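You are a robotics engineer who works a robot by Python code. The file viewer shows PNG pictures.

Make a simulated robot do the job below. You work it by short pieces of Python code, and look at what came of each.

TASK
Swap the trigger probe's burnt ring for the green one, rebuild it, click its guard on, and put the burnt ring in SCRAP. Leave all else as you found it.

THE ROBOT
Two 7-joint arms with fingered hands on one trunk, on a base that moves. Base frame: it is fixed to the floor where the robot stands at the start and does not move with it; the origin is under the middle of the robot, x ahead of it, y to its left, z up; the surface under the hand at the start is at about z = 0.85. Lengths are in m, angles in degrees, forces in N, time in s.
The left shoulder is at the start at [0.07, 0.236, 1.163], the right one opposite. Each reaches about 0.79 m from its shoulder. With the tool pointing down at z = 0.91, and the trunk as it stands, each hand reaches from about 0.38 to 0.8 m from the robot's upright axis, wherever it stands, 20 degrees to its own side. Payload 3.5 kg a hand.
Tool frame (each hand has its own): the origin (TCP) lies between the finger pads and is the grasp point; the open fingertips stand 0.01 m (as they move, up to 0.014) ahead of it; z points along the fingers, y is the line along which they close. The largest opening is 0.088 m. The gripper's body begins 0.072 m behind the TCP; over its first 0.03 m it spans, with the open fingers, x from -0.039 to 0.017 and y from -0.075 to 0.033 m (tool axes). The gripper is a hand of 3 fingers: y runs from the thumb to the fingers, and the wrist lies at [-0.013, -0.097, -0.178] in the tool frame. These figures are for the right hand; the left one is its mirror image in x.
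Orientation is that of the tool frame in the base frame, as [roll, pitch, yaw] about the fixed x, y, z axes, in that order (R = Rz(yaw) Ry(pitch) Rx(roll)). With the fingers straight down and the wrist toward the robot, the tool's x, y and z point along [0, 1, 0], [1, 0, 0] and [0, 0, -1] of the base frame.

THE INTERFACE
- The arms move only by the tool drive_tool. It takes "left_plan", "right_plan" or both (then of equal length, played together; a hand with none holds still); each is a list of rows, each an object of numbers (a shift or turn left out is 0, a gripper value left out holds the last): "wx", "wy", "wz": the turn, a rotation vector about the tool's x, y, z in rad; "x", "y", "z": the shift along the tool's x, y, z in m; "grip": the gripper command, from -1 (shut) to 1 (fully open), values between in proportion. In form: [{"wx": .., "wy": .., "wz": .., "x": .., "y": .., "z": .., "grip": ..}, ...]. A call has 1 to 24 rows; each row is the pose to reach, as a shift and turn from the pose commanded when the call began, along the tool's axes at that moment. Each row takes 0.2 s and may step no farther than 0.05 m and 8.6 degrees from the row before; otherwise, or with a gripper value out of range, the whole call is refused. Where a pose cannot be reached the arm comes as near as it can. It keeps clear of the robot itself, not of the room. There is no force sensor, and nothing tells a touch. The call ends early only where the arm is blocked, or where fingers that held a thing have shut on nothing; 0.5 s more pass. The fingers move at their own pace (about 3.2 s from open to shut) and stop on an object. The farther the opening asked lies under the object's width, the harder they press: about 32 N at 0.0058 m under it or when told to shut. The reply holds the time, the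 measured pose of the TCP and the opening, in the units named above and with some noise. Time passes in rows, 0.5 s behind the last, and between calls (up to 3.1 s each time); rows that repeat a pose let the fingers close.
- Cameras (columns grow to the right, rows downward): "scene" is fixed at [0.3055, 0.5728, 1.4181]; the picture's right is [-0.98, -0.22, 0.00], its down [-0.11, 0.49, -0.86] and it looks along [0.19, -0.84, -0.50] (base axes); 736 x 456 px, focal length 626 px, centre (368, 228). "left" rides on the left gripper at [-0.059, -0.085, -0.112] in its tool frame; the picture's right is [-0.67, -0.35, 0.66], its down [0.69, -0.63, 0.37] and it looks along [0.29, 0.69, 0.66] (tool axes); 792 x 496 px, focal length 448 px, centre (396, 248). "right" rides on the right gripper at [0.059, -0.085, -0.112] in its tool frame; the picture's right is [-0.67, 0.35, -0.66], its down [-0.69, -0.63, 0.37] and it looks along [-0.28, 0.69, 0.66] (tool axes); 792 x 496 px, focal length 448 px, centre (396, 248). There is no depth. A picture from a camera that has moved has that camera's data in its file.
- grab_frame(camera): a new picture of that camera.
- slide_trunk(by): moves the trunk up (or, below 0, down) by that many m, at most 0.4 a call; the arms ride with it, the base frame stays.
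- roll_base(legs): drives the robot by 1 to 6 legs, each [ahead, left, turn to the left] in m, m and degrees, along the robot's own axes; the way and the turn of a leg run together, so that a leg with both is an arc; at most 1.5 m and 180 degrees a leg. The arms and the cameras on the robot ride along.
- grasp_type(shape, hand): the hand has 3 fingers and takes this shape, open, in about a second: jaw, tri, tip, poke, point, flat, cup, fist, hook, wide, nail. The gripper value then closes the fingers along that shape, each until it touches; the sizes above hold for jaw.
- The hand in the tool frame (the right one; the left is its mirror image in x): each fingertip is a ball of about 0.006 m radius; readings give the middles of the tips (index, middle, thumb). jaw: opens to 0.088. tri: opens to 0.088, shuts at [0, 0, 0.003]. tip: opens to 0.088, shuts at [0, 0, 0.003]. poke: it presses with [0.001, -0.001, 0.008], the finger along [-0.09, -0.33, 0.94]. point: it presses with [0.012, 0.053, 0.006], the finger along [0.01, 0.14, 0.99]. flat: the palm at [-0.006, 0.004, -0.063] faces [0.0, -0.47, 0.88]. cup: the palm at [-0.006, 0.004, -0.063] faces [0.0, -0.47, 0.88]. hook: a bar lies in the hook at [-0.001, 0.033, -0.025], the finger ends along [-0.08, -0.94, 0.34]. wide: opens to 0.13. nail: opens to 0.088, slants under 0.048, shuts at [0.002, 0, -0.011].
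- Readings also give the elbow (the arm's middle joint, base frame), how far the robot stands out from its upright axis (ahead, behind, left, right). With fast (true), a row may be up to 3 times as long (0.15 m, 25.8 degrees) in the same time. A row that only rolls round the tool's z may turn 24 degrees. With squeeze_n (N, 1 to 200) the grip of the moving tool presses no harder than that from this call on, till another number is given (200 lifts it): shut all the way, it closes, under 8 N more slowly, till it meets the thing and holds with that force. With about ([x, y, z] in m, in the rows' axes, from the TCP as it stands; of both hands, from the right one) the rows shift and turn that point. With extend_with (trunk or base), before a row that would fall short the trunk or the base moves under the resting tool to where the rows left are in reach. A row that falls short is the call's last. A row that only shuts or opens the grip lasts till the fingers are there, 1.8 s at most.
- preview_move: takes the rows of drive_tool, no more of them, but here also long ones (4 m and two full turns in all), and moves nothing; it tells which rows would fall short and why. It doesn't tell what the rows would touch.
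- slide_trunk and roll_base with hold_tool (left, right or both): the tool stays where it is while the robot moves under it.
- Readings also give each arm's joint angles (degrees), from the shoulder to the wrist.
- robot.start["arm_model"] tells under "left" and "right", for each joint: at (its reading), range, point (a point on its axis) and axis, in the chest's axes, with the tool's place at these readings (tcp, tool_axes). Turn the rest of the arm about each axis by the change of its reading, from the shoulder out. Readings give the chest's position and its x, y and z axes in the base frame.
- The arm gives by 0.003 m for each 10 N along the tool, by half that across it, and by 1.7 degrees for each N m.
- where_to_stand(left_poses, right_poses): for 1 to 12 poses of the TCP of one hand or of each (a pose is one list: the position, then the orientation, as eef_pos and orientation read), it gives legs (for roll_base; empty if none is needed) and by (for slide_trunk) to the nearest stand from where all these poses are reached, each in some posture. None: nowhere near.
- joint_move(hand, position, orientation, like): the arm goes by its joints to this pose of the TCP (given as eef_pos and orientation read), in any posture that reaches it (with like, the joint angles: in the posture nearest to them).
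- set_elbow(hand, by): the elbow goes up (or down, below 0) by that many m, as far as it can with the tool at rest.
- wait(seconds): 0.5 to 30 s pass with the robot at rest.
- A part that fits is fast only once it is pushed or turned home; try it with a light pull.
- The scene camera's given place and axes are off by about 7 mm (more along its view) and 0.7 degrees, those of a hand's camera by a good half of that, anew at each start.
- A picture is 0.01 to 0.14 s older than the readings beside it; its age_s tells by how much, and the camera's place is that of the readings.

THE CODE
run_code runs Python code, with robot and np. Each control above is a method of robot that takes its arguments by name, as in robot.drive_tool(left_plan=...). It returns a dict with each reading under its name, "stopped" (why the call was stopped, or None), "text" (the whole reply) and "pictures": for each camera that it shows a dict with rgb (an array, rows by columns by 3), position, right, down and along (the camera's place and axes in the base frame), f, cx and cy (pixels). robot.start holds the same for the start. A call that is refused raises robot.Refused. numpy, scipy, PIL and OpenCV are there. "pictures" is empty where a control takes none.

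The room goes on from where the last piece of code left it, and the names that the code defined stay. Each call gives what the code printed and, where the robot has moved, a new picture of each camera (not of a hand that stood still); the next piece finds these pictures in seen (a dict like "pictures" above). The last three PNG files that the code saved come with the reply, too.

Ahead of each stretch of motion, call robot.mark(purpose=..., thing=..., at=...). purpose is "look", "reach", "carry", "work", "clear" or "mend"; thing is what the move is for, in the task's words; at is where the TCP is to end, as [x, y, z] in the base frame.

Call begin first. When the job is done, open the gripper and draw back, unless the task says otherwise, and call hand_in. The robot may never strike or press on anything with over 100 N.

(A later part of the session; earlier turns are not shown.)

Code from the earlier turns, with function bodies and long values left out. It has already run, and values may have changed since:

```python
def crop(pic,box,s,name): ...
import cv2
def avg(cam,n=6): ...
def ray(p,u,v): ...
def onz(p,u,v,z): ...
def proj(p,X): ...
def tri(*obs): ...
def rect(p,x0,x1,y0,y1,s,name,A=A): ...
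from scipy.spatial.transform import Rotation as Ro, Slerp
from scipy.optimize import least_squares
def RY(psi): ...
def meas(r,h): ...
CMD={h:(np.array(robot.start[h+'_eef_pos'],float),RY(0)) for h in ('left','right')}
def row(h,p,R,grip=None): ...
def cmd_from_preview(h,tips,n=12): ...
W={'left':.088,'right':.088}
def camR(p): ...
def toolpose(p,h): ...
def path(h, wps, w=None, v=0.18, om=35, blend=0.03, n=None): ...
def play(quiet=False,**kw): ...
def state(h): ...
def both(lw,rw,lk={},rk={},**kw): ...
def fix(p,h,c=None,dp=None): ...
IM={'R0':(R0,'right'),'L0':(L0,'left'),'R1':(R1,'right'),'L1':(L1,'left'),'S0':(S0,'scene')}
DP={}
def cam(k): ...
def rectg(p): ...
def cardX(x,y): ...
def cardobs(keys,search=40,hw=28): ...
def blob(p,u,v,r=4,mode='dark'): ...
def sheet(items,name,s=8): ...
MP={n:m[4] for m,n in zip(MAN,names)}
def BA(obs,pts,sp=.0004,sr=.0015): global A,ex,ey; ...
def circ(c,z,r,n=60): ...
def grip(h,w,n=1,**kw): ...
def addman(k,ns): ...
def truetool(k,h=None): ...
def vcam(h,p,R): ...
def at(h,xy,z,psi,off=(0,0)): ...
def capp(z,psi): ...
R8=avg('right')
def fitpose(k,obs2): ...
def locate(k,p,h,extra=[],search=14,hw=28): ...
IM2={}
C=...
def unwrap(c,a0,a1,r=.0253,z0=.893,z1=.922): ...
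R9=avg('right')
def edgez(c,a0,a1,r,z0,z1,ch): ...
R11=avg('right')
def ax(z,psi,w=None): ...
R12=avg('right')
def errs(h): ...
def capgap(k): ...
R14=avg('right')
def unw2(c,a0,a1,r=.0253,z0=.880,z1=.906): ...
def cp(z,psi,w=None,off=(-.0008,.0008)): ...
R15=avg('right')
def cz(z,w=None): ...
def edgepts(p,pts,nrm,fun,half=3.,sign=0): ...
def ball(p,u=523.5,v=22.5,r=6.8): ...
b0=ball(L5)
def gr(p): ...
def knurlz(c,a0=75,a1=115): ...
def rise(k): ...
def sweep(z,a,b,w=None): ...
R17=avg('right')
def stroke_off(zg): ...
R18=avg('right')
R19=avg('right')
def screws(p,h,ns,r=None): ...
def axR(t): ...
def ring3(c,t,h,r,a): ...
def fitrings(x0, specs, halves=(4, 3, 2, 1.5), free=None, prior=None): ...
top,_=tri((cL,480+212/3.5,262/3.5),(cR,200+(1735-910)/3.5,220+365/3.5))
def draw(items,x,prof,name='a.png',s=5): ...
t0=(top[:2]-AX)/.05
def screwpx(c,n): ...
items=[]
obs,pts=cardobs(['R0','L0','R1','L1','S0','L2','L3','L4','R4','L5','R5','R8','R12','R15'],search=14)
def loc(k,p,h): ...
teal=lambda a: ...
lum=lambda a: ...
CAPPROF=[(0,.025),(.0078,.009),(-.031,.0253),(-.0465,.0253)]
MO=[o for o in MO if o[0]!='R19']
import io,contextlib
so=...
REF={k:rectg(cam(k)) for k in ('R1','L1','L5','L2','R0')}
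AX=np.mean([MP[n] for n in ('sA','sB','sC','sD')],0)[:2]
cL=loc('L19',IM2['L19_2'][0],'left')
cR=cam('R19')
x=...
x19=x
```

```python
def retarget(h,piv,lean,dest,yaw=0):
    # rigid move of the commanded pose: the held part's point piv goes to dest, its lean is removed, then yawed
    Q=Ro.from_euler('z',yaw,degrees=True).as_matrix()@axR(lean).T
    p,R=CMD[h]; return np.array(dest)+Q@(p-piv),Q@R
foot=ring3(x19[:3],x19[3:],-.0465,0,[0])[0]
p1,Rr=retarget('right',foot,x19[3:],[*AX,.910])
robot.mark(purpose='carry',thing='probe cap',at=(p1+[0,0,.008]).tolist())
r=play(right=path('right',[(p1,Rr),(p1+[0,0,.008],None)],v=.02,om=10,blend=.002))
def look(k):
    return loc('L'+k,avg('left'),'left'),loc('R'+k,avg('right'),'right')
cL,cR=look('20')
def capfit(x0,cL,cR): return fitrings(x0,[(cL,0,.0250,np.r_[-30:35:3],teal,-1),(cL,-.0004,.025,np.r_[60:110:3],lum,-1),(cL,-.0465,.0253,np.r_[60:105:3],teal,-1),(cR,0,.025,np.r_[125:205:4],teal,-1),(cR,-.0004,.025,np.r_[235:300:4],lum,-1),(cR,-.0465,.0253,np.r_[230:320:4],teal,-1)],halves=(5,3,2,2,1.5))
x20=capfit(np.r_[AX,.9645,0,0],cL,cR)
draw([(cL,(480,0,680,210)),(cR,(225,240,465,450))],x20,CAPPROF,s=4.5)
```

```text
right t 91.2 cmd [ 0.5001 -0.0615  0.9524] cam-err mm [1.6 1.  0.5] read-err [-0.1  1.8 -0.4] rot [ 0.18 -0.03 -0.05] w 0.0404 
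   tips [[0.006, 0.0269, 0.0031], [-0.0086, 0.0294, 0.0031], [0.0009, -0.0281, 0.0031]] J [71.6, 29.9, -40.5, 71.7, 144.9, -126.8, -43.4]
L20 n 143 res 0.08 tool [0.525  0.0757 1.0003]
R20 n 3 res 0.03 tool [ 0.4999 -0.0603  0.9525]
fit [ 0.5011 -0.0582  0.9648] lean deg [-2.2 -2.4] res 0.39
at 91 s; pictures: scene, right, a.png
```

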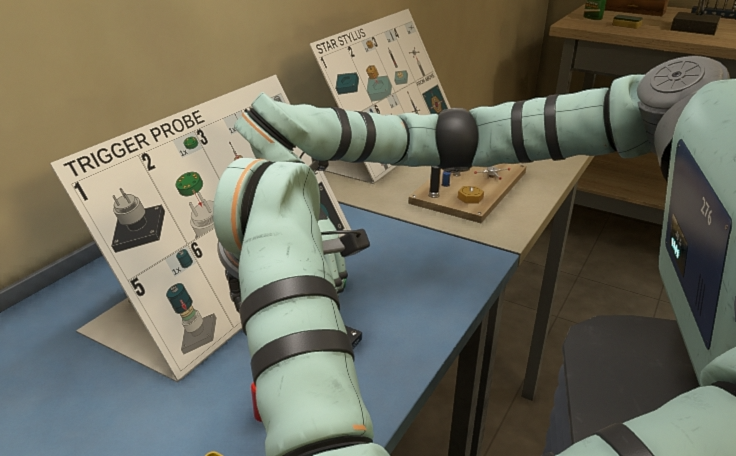

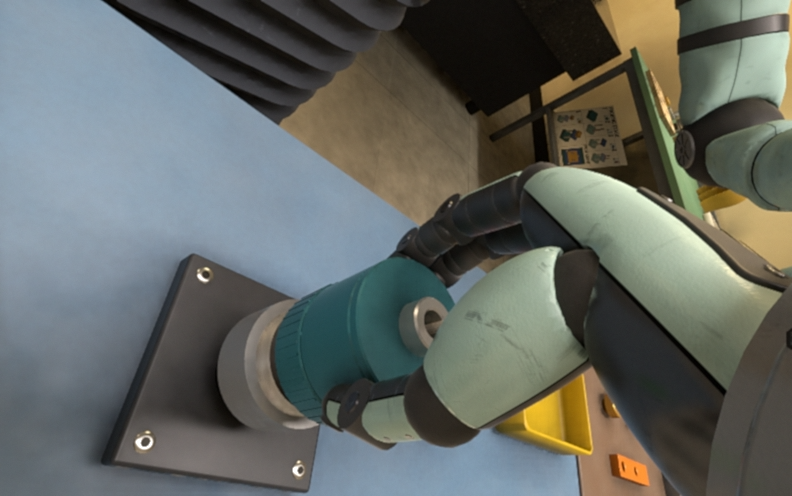

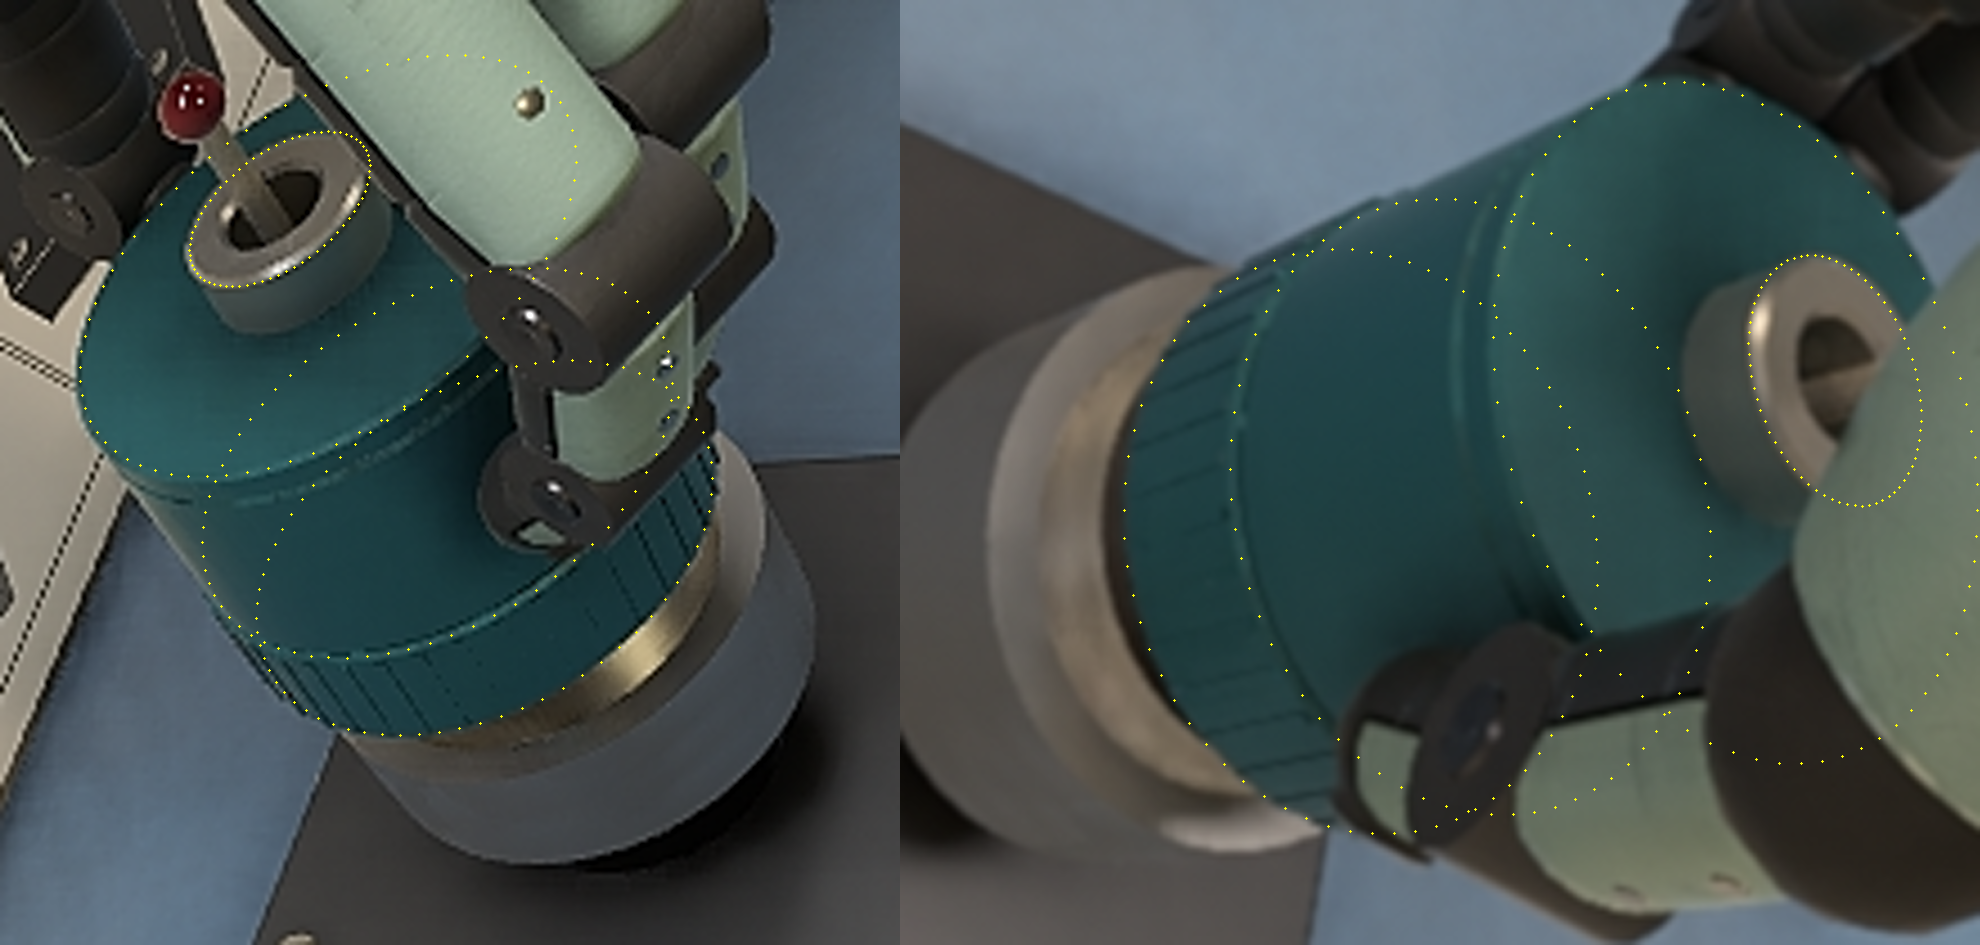

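```python
p1,Rr=retarget('right',x20[:3],x20[3:],[*AX,x20[2]+.004])
CAPXY=np.array([.41,-.195])
pT,RT=retarget('right',x20[:3],x20[3:],[*CAPXY,.850+.0465+.012],yaw=-75)
print(robot.preview_move(right_plan=[row('right',p1+[0,0,.09],Rr),row('right',pT,RT)])['text'][:200])
robot.mark(purpose='carry',thing='probe cap',at=(pT-[0,0,.012]).tolist())
pl=[(p,R,w) for p,R,w in path('right',[(p1,Rr)],n=2)]+[(p1+[0,0,z],Rr,None) for z in (.004,.009,.015,.022,.031,.043,.058,.074,.086,.09)]
r=play(right=pl)
cL=loc('L21',avg('left'),'left'); R21=avg('right')
sheet([(cL,(480,0,740,260),[]),(R21,(100,220,460,480),[])],'a.png',3.2)
```

```text
every row is in reach
right fingertips at the last pose, as now bent (base frame): [[0.412, -0.167, 0.893], [0.426, -0.172, 0.894], [0.394, -0.22, 0.893]]
right t 94.0 cmd [ 0.5006 -0.0634  1.0466] cam-err mm [ 0.6  0.9 -1.2] read-err [0.4 0.4 0.1] rot [ 0.2  -0.22 -0.06] w 0.0407 
   tips [[0.0049, 0.0261, 0.0024], [-0.0093, 0.0283, 0.0033], [0.0007, -0.0278, 0.0032]] J [85.3, 34.1, -46.4, 68.1, 161.8, -132.5, -34.0]
L21 n 152 res 0.08 tool [0.5252 0.0758 1.0003]
at 94 s; pictures: scene, right, a.png
```

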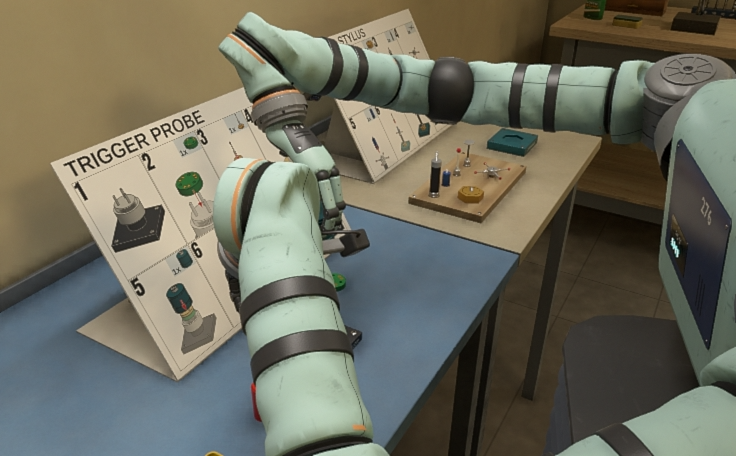

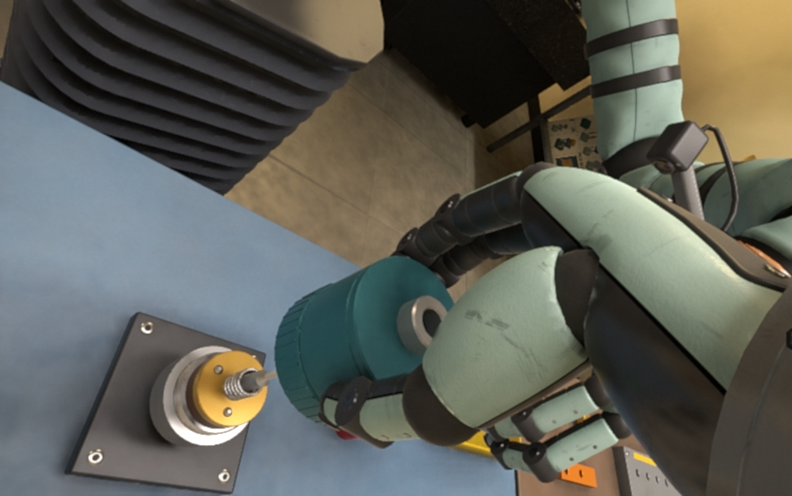

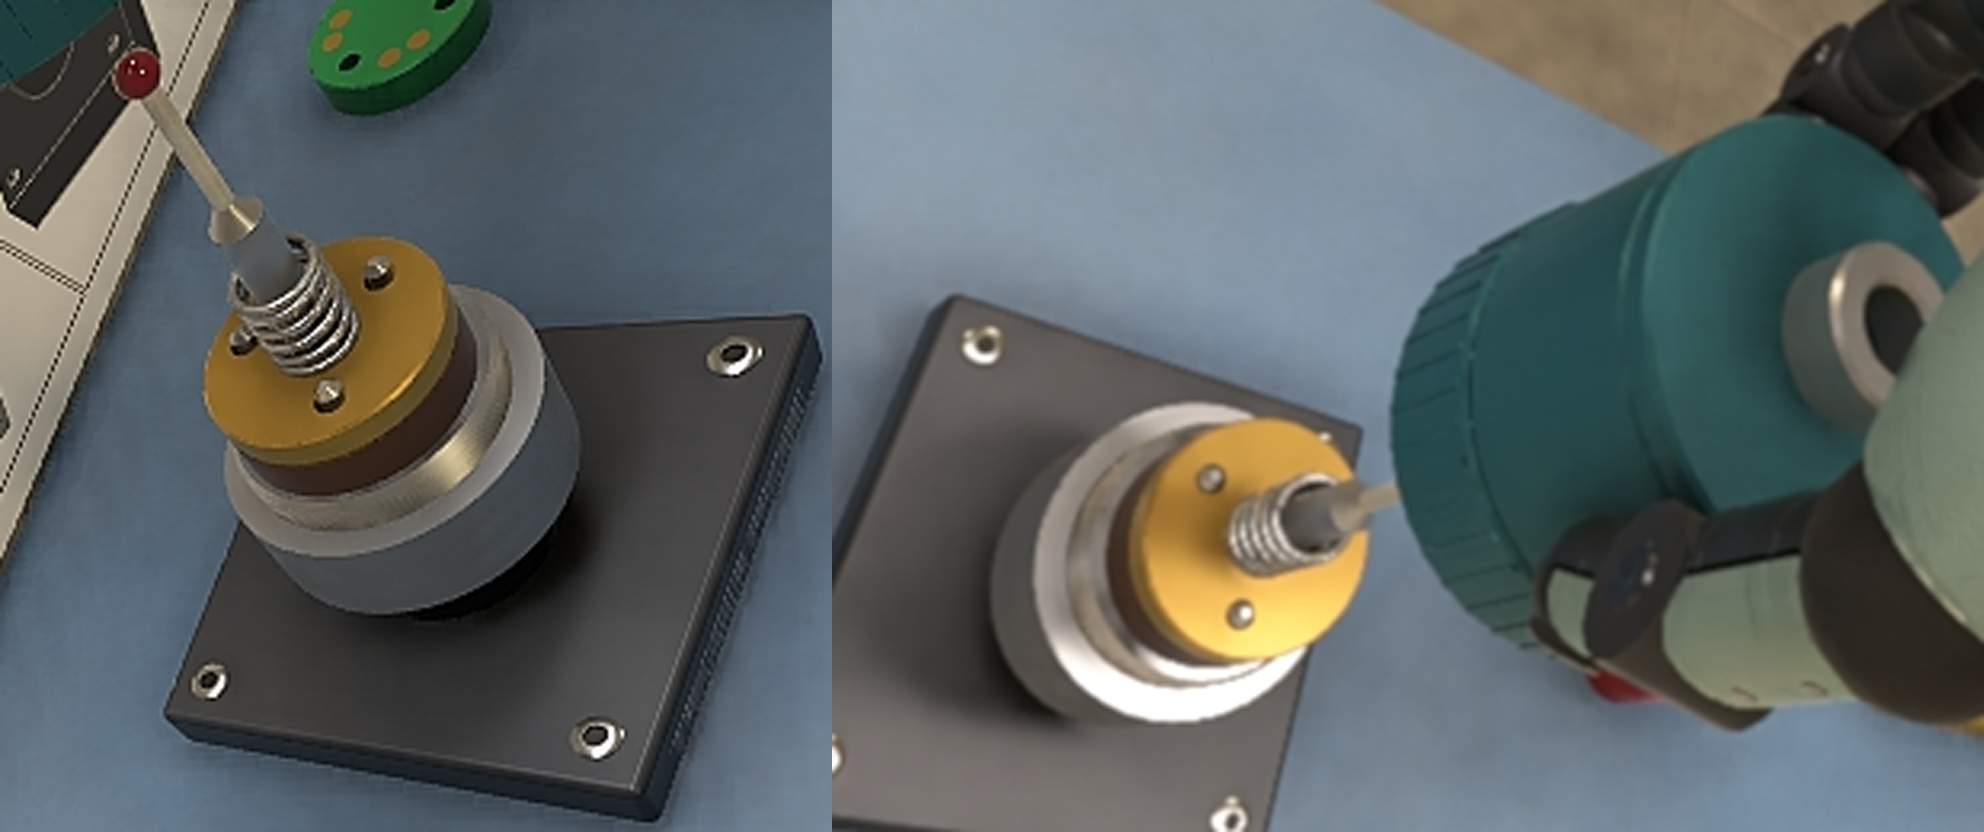

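```python
cR=loc('R21',R21,'right')
def capfitR(x0,cR,psi,halves=(5,3,2,2,1.5)):
    d=psi-140
    return fitrings(x0,[(cR,0,.025,np.r_[125:205:4]+d,teal,-1),(cR,-.0004,.025,np.r_[235:300:4]+d,lum,-1),(cR,-.0465,.0253,np.r_[230:320:4]+d,teal,-1)],halves=halves)
x21=capfitR(np.r_[AX,x20[2]+.094,0,0],cR,140)
err=cR['tool'][0]-CMD['right'][0]
foot=ring3(x21[:3],x21[3:],-.0465,0,[0])[0]-err; print(foot)
pT,RT=retarget('right',foot,x21[3:]*.7,[*CAPXY,.8495],yaw=-75)
robot.mark(purpose='carry',thing='probe cap',at=pT.tolist())
p0=CMD['right'][0]; Rm=Slerp([0,1],Ro.from_matrix([CMD['right'][1],RT]))
pl=path('right',[(p0+[-.04,-.06,0],Rm(.4).as_matrix()),(pT+[0,0,.07],Rm(.95).as_matrix()),(pT+[0,0,.008],RT)],v=.16,om=36,blend=.035)
pl+=[(pT+[0,0,z],RT,None) for z in (.004,.0015,0)]
print(len(pl)); r=play(right=pl)
cL,cR=look('22')
x22=capfitR(np.r_[CAPXY,.8965,0,0],cR,65)
draw([(cR,(225,240,465,450))],x22,CAPPROF,s=4)
crop(cL,(500,0,680,200),7,'b.png')
```

```text
R21 n 2 res 0.07 tool [ 0.5008 -0.0618  1.0459]
fit [ 0.5015 -0.0603  1.0593] lean deg [-1.5 -1. ] res 0.33
[ 0.5025 -0.0611  1.0135]
17
right t 97.6 cmd [ 0.4078 -0.1942  0.8827] cam-err mm [-0.7  0.5  0.3] read-err [-0.1  1.   1.7] rot [-0.13 -0.21  0.05] w 0.0408 
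   tips [[0.0049, 0.0261, 0.0024], [-0.0086, 0.0289, 0.0034], [-0.0001, -0.0279, 0.0028]] J [28.1, 62.4, -25.7, 123.9, 96.1, -74.9, 4.8]
L22 n 162 res 0.09 tool [0.5252 0.075  1.0004]
R22 n 25 res 0.09 tool [ 0.4074 -0.1942  0.8838]
fit [ 0.4095 -0.1961  0.8981] lean deg [ 0.1 -1.1] res 0.34
at 98 s; pictures: scene, right, a.png, b.png
```

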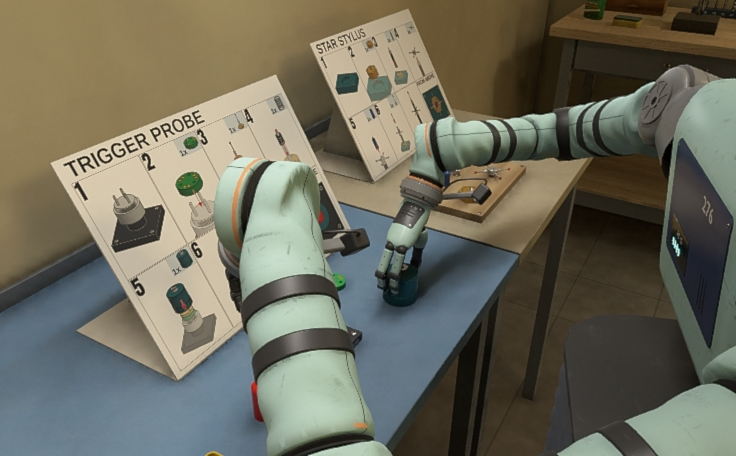

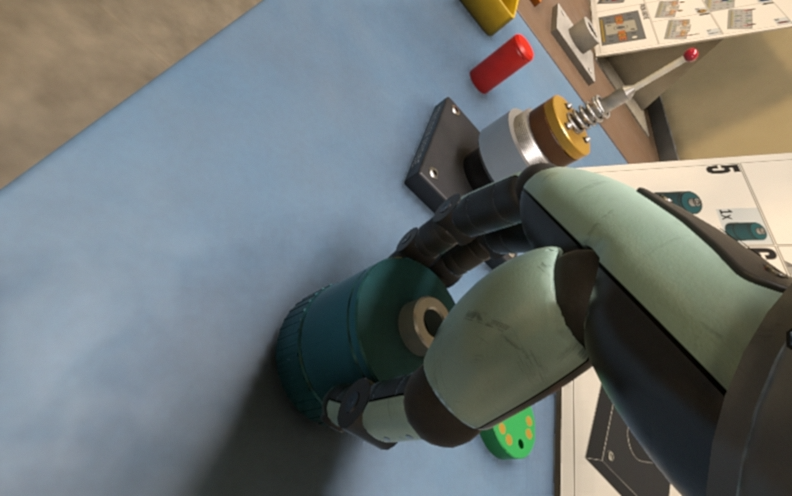

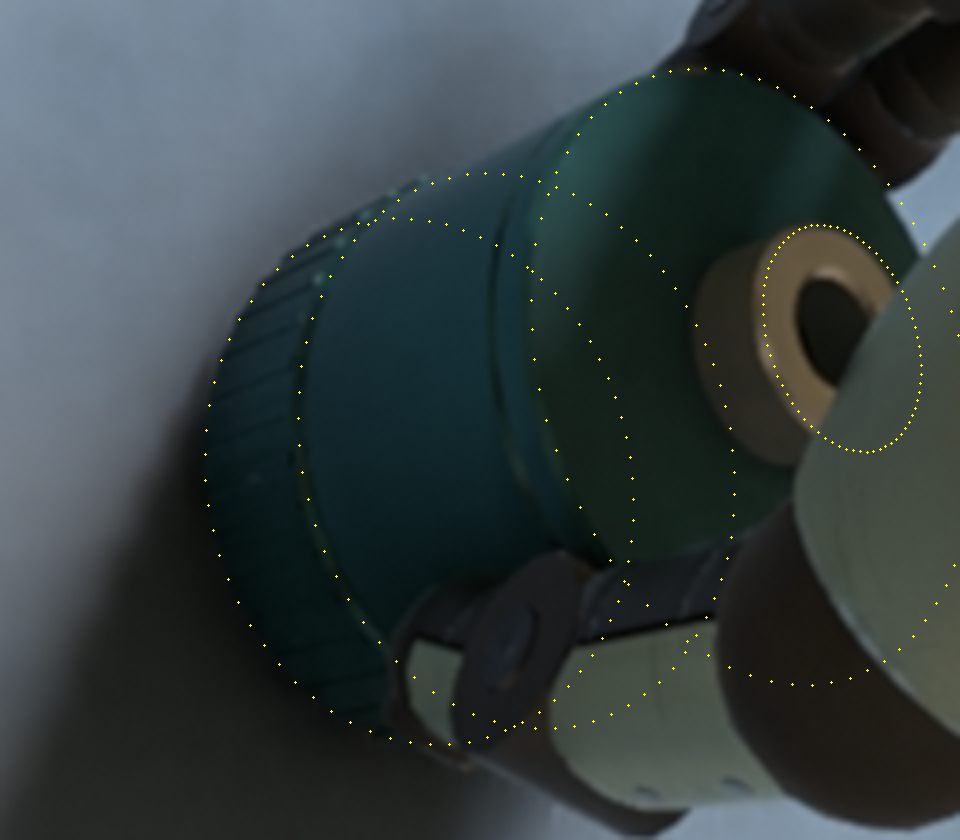

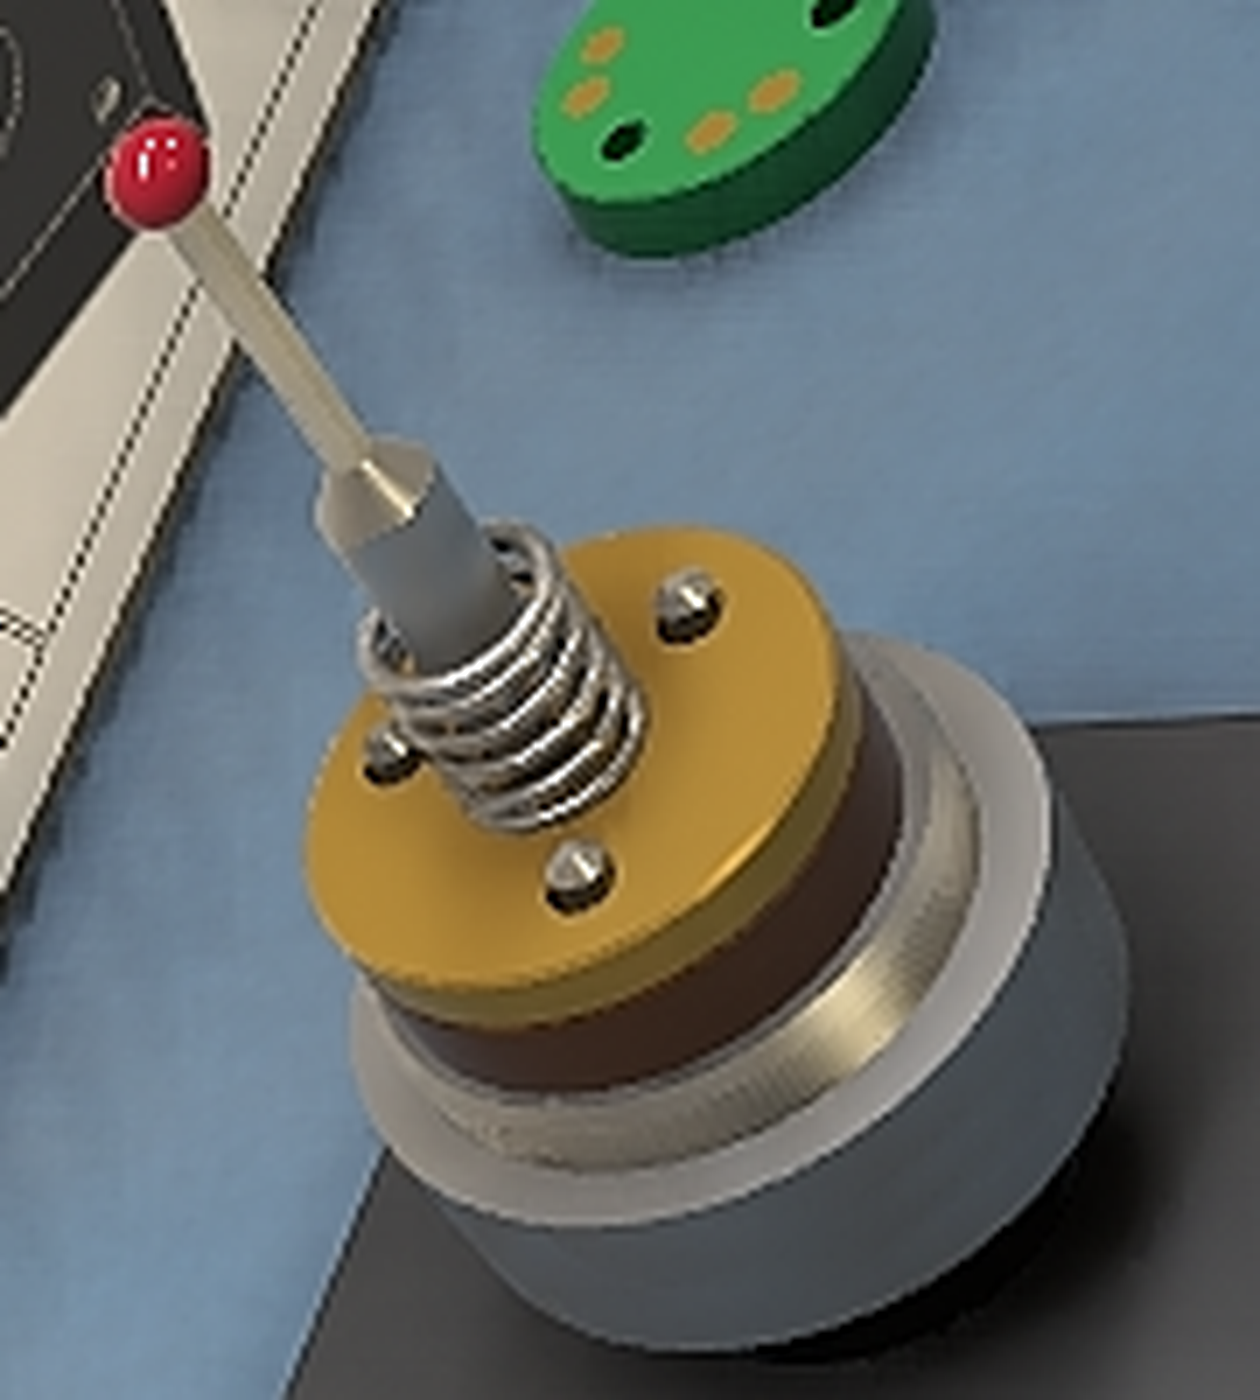

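```python
cL=C['L22'];cA=C['R21'];cB=C['R22']
print('ball',tri((cL,500+158/7,173/7),(cB,691,55)))
prof=[(.9030,.0251),(.9102,.0205),(.9198,.0185),(.9250,.0185),(.9420,.0062),(.9555,.004)]
PH=[onz(cL,500+u/7,v/7,.925) for u,v in ((690,616),(581,888),(394,760))]
print(PH,[ (np.degrees(np.arctan2(*(p[:2]-AX)[::-1])),np.hypot(*(p[:2]-AX))) for p in PH])
sheet([(c,b,[proj(c,circ(AX,z,r,48)) for z,r in prof]+[proj(c,p) for p in PH]) for c,b in ((cL,(535,55,660,190)),(cB,(495,70,645,185)))],'a.png',7)
sheet([(cA,(160,335,285,455),[proj(cA,circ(AX,z,r,48)) for z,r in prof]+[proj(cA,p) for p in PH])],'b.png',8)
```

```text
ball (array([ 0.5021, -0.0588,  0.9875]), [6.98207029071996e-05, 6.982070290713893e-05])
[array([ 0.4936, -0.0691,  0.925 ]), array([ 0.5008, -0.0482,  0.925 ]), array([ 0.5153, -0.0651,  0.925 ])] [(np.float64(-131.61461853551907), np.float64(0.012808221278999289)), (np.float64(96.43278650251841), np.float64(0.011475811750716552)), (np.float64(-22.821265858316718), np.float64(0.014288106190673725))]
at 98 s; pictures: a.png, b.png
```

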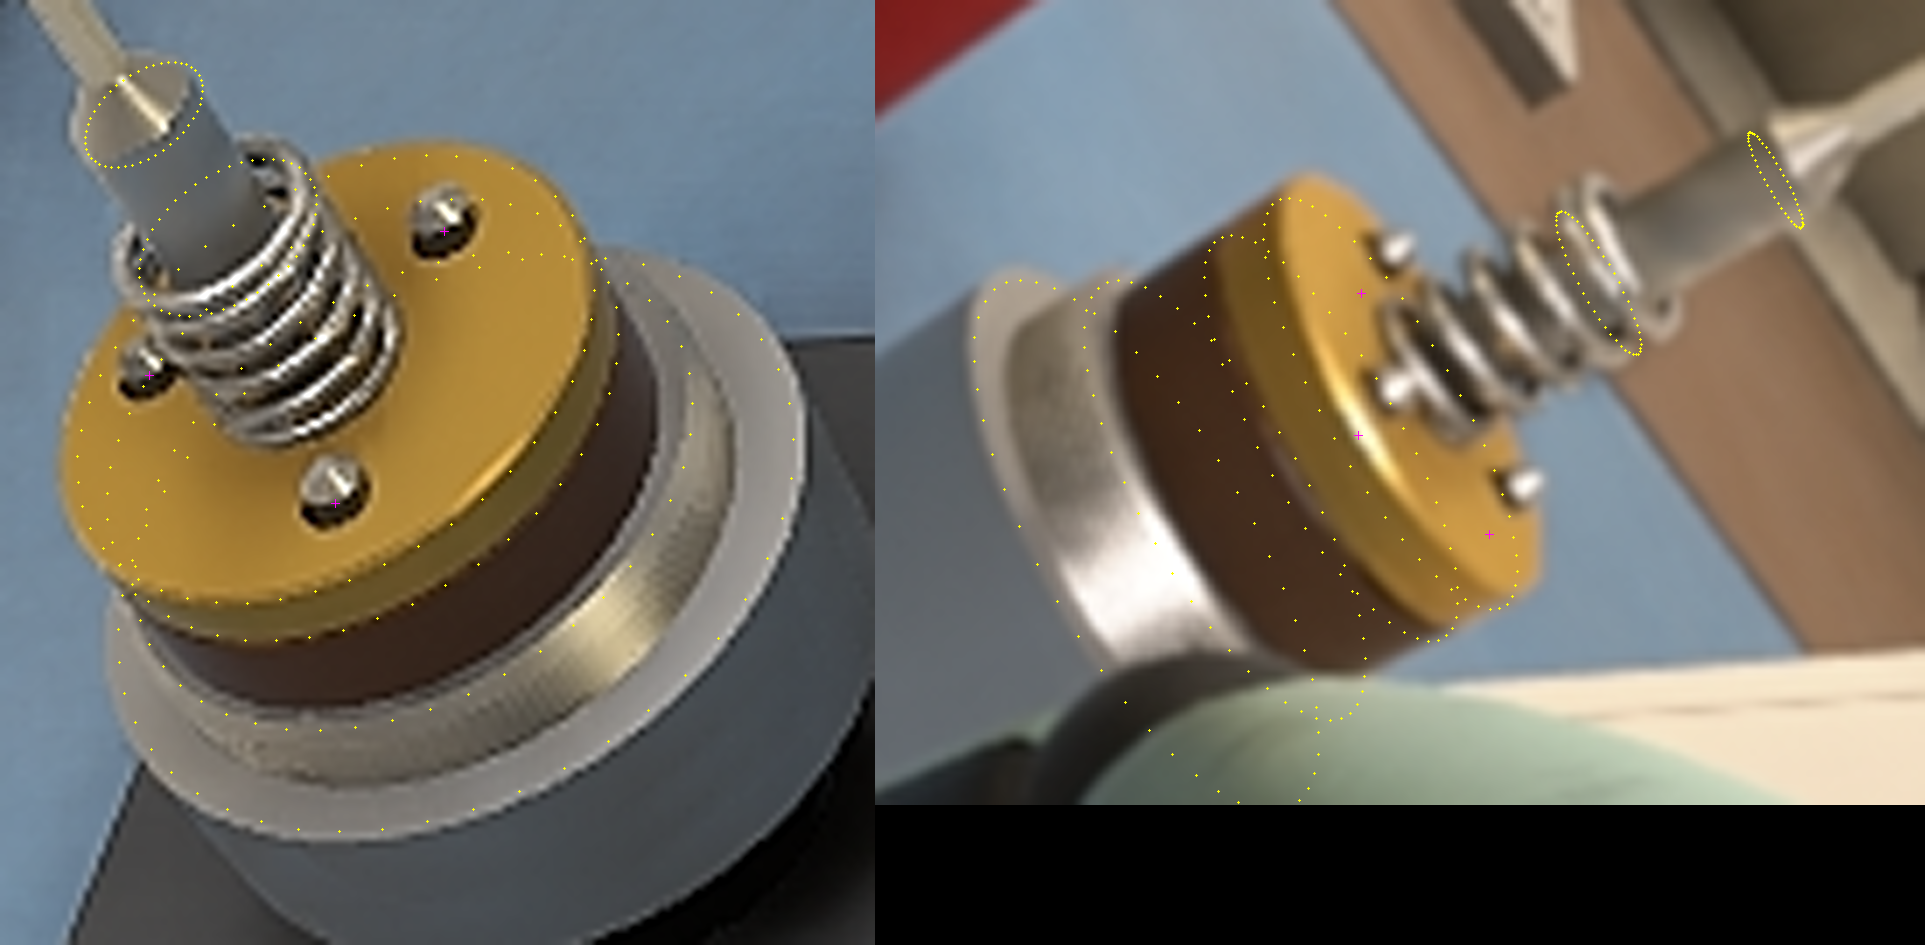

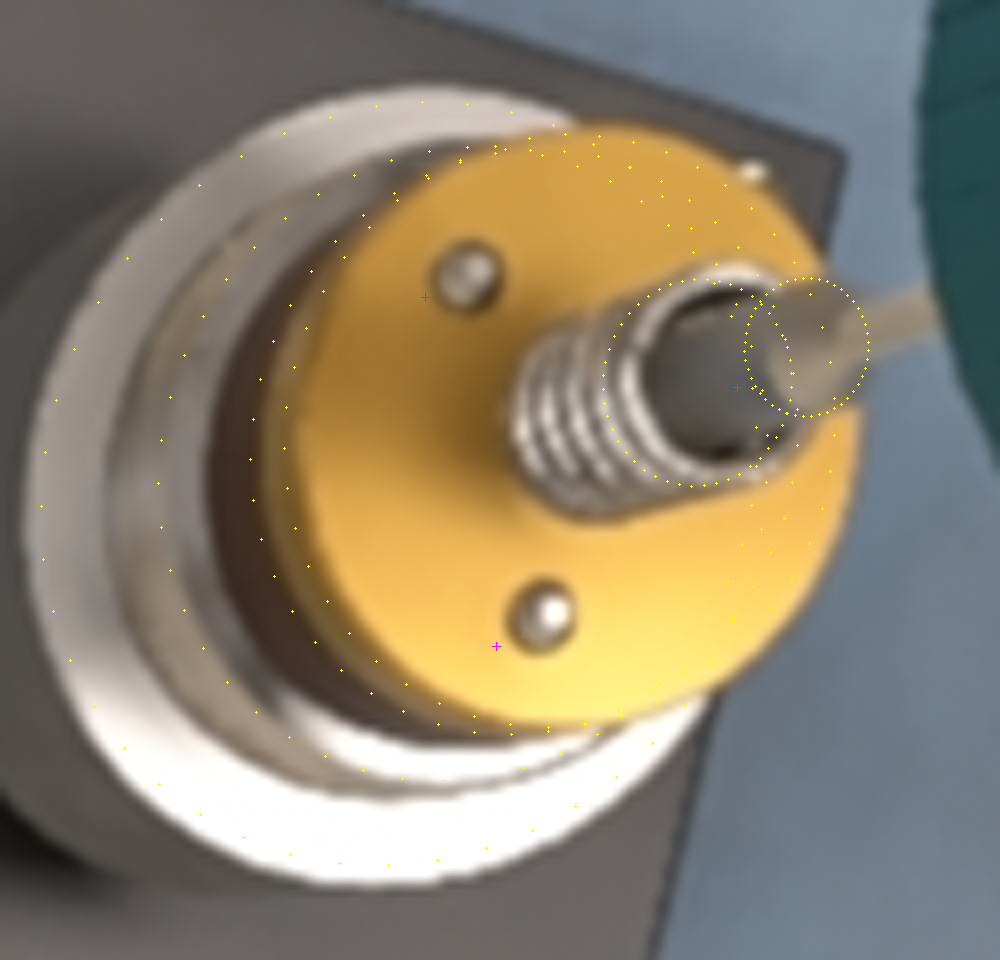

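```python
RS=np.array([.485,-.205,.995])
print(proj(vcam('right',RS,45),[[*AX,z] for z in (.9,.95,1.)]))
robot.mark(purpose='clear',thing='probe cap',at=RS.tolist())
W['right']=.066; p0=CMD['right'][0]
r=play(right=[(*CMD['right'],.066)]+path('right',[(p0+[0,0,.055],None),(RS,45)],v=.16,w=.058,blend=.02))
SP=at('left',[.5021,-.0593],.9545,-45,(.0018,.0014))
robot.mark(purpose='reach',thing='stylus with its spring',at=SP.tolist())
r=play(left=path('left',[([.515,.02,1.025],-48),([*SP[:2],1.025],-45),(SP,None)],w=.028,v=.13,blend=.02))
cL,cR=look('23')
sheet([(cR,(110,0,330,200),[]),(cL,(340,230,590,450),[])],'a.png',4)
```

```text
[[250.054  133.4761]
 [291.4437  82.4496]
 [346.075   15.0986]]
right t 101.1 cmd [ 0.485 -0.205  0.995] cam-err mm [-0.9  1.3  0.1] read-err [-0.3  1.1 -1. ] rot [ 0.15  0.3  -0.08] w 0.0602 
   tips [[0.0052, 0.0358, 0.0041], [-0.0088, 0.0357, 0.0026], [0.0003, -0.0357, 0.0033]] J [50.1, 66.2, -27.9, 116.1, 102.6, -84.8, 32.3]
left t 103.7 cmd [ 0.4998 -0.0596  0.9545] cam-err mm [ 0.2 -0.9 -0.2] read-err [-0.2 -1.5  0.1] rot [ 0.37 -0.16 -0.12] w 0.0292 
   tips [[-0.0054, 0.02, 0.0031], [0.009, 0.0202, 0.0037], [-0.0008, -0.0207, 0.0014]] J [69.4, 23.7, -48.4, 98.3, 76.0, -94.3, 57.6]
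L23 n 123 res 0.09 tool [ 0.5002 -0.0607  0.9542]
R23 n 146 res 0.08 tool [ 0.4847 -0.2045  0.9948]
at 104 s; pictures: scene, right, left, a.png
```

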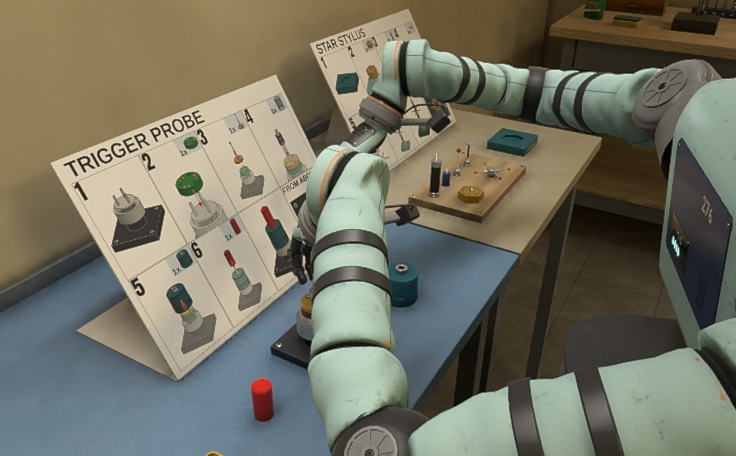

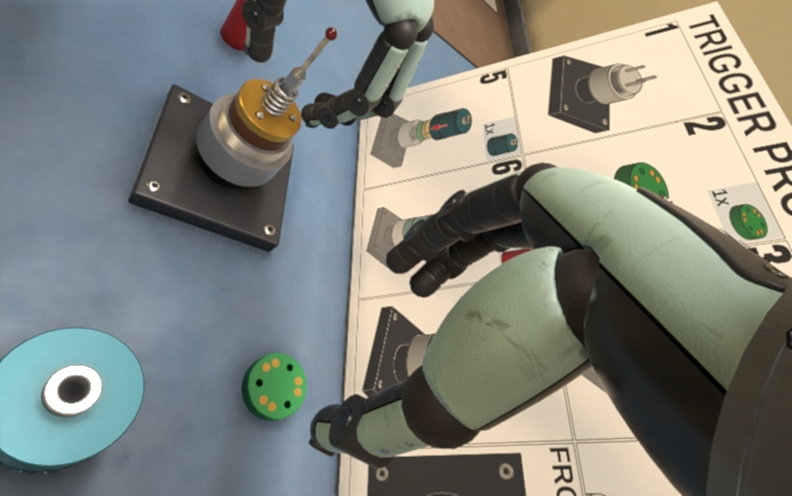

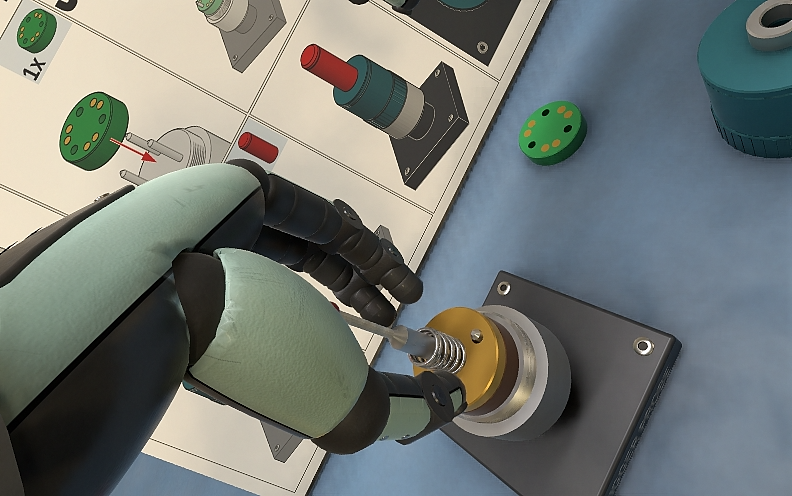

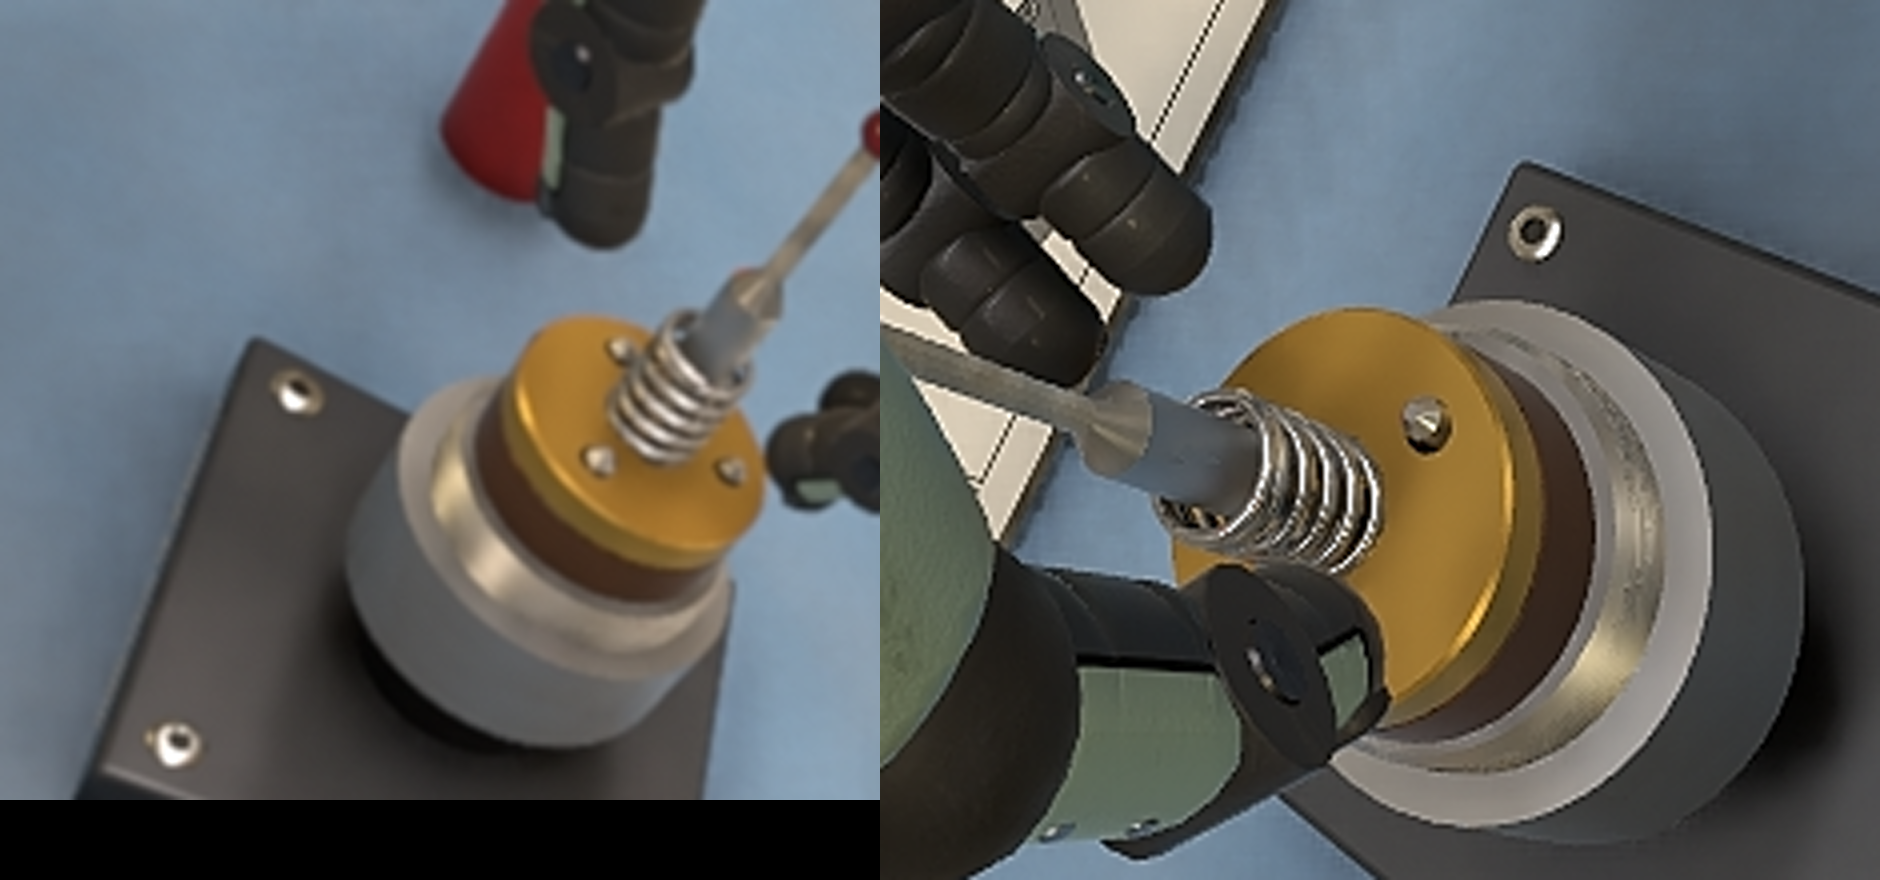

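```python
tp,tR=cL['tool']
for n,a,b in (('index',(410,290.7),(310,113)),('thumb',(448.7,388.7),(260.7,51.3)),('shaft top',(340+(1118-880)/4,230+428/4),(110+753/4,297/4)),('pin',(340+(1424-880)/4,230+415/4),(110+601/4,455/4))):
    X,e=tri((cL,*a),(cR,*b)); print(n,X,'tool',np.round(tR.T@(X-tp)*1e3,1),'%.2f'%(e[0]*1e3))
print('ball',tri((C['L22'],500+158/7,173/7),(C['R22'],691,55),(cR,*ball(cR,331,34,6.5))))
gold=lambda a:(a[...,0]-a[...,2])/(a.sum(2)+30)
red=lambda a:a[...,0]
xp=fitrings(np.r_[AX,.9268,0,0],[(cL,0,.0187,np.r_[-110:-30:4],gold,-1),(cR,0,.0187,np.r_[-20:40:4,90:140:4],gold,-1),(C['L22'],0,.0187,np.r_[-150:-90:4,-20:30:4],gold,-1),(cL,0,.0186,np.r_[150:240:4],red,-1),(cR,0,.0186,np.r_[170:300:4],red,-1),(C['L22'],0,.0186,np.r_[50:180:4],red,-1)],halves=(3,2,1.5))
draw([(cR,(220,60,320,160)),(cL,(400,290,530,430))],xp,[(0,.0187)],s=7)
```

```text
index [ 0.5087 -0.0768  0.9505] tool [-5.4 17.4  3.7] 0.31
thumb [ 0.4843 -0.0468  0.9513] tool [ -1.5 -21.1   3. ] 1.03
shaft top [ 0.5017 -0.0591  0.9571] tool [ 2.3 -0.1 -2.9] 0.09
pin [ 0.4919 -0.0678  0.9299] tool [-11.   -0.8  24.3] 0.19
ball (array([ 0.5021, -0.0587,  0.9875]), [6.891541381457298e-05, 7.766364133349223e-05, 3.0130772315048988e-05])
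fit [ 0.502  -0.059   0.9267] lean deg [-0.9  0.4] res 0.20
at 104 s; pictures: a.png
```

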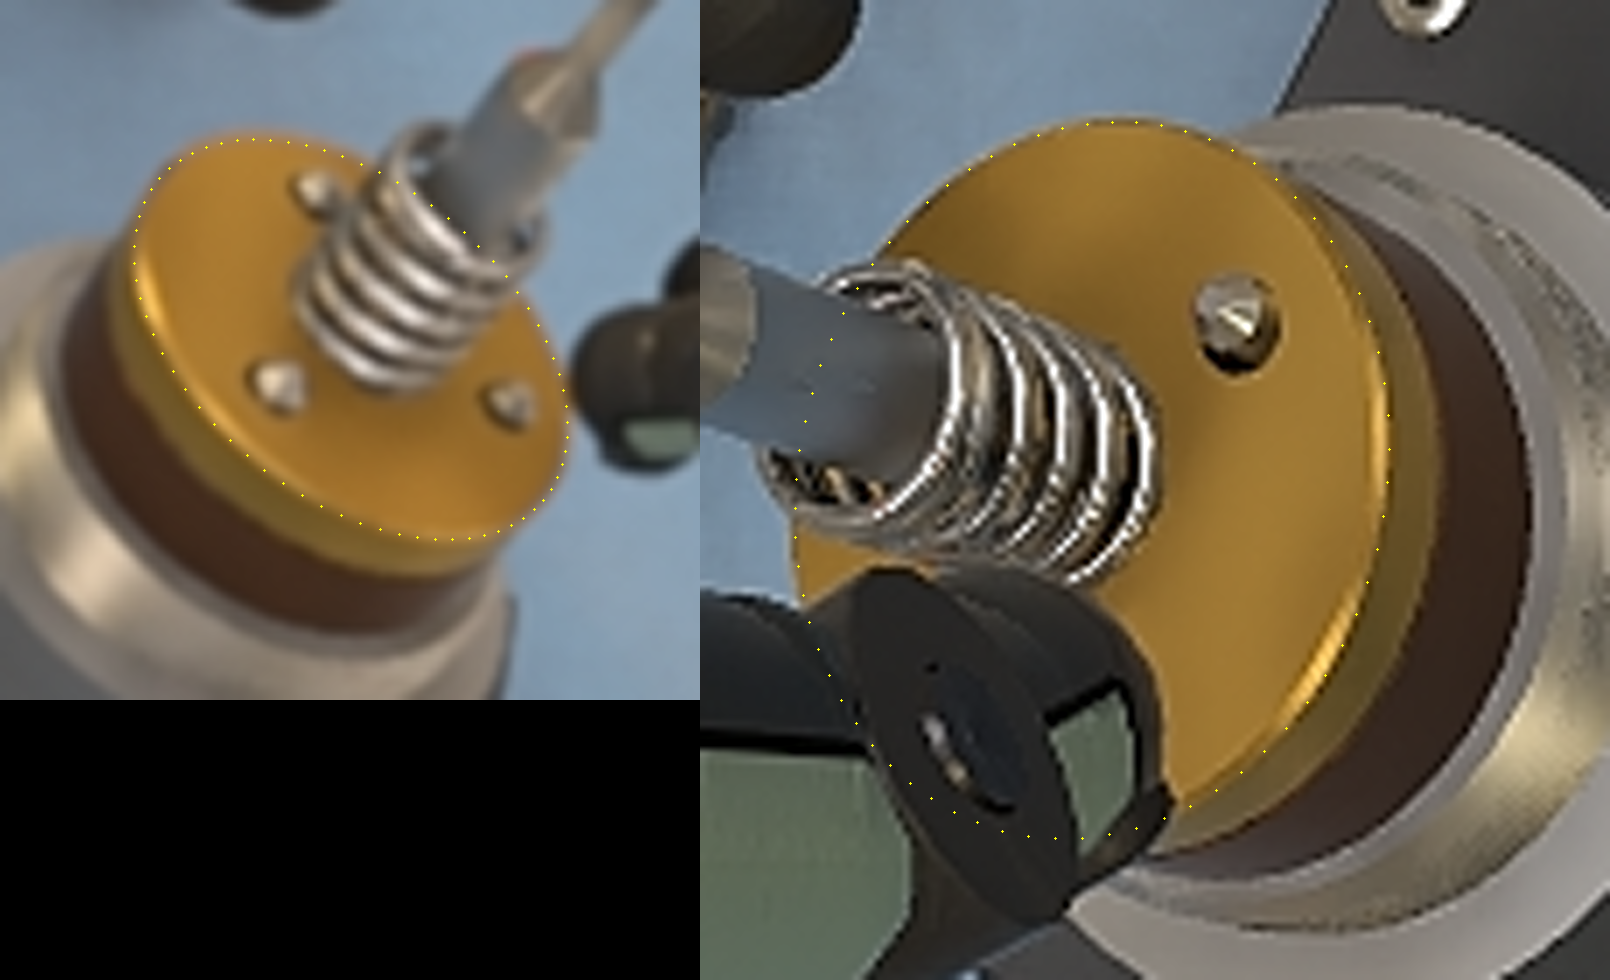

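```python
SP=SP+[.0002,.0003,.0012]
robot.mark(purpose='reach',thing='stylus with its spring',at=SP.tolist())
r=play(left=[(SP,RY(-45),.02),(SP,RY(-45),0.)],squeeze_n=8)
cL,cR=look('24')
def platefit(x0,cL,cR): return fitrings(x0,[(cL,0,.0187,np.r_[-110:-40:4],gold,-1),(cR,0,.0187,np.r_[100:150:4],gold,-1),(cL,0,.0186,np.r_[170:240:4],red,-1),(cR,0,.0186,np.r_[170:280:4],red,-1)],halves=(4,3,2,1.5))
xp=platefit(np.r_[AX,.9268,0,0],cL,cR)
draw([(cR,(200,10,380,190)),(cL,(350,260,550,450))],xp,[(0,.0187)],s=5)
print(onz(cR,*ball(cR,331,34,6.5),.9875))
```

```text
left t 105.9 cmd [ 0.5    -0.0593  0.9557] cam-err mm [ 0.  -0.1  0.1] read-err [-0.1 -0.5  0.5] rot [ 0.32 -0.23 -0.1 ] w 0.0 
   tips [[-0.0061, 0.0038, 0.0023], [0.0097, 0.0062, 0.0029], [0.0005, -0.0054, 0.0012]] J [69.5, 23.8, -48.3, 98.3, 76.3, -94.3, 57.5]
L24 n 126 res 0.09 tool [ 0.5005 -0.0599  0.9557]
R24 n 152 res 0.08 tool [ 0.4846 -0.2044  0.9949]
fit [ 0.502  -0.0592  0.9272] lean deg [ 0.4 -0.2] res 0.10
[ 0.5038 -0.0582  0.9875]
at 106 s; pictures: scene, left, a.png
```

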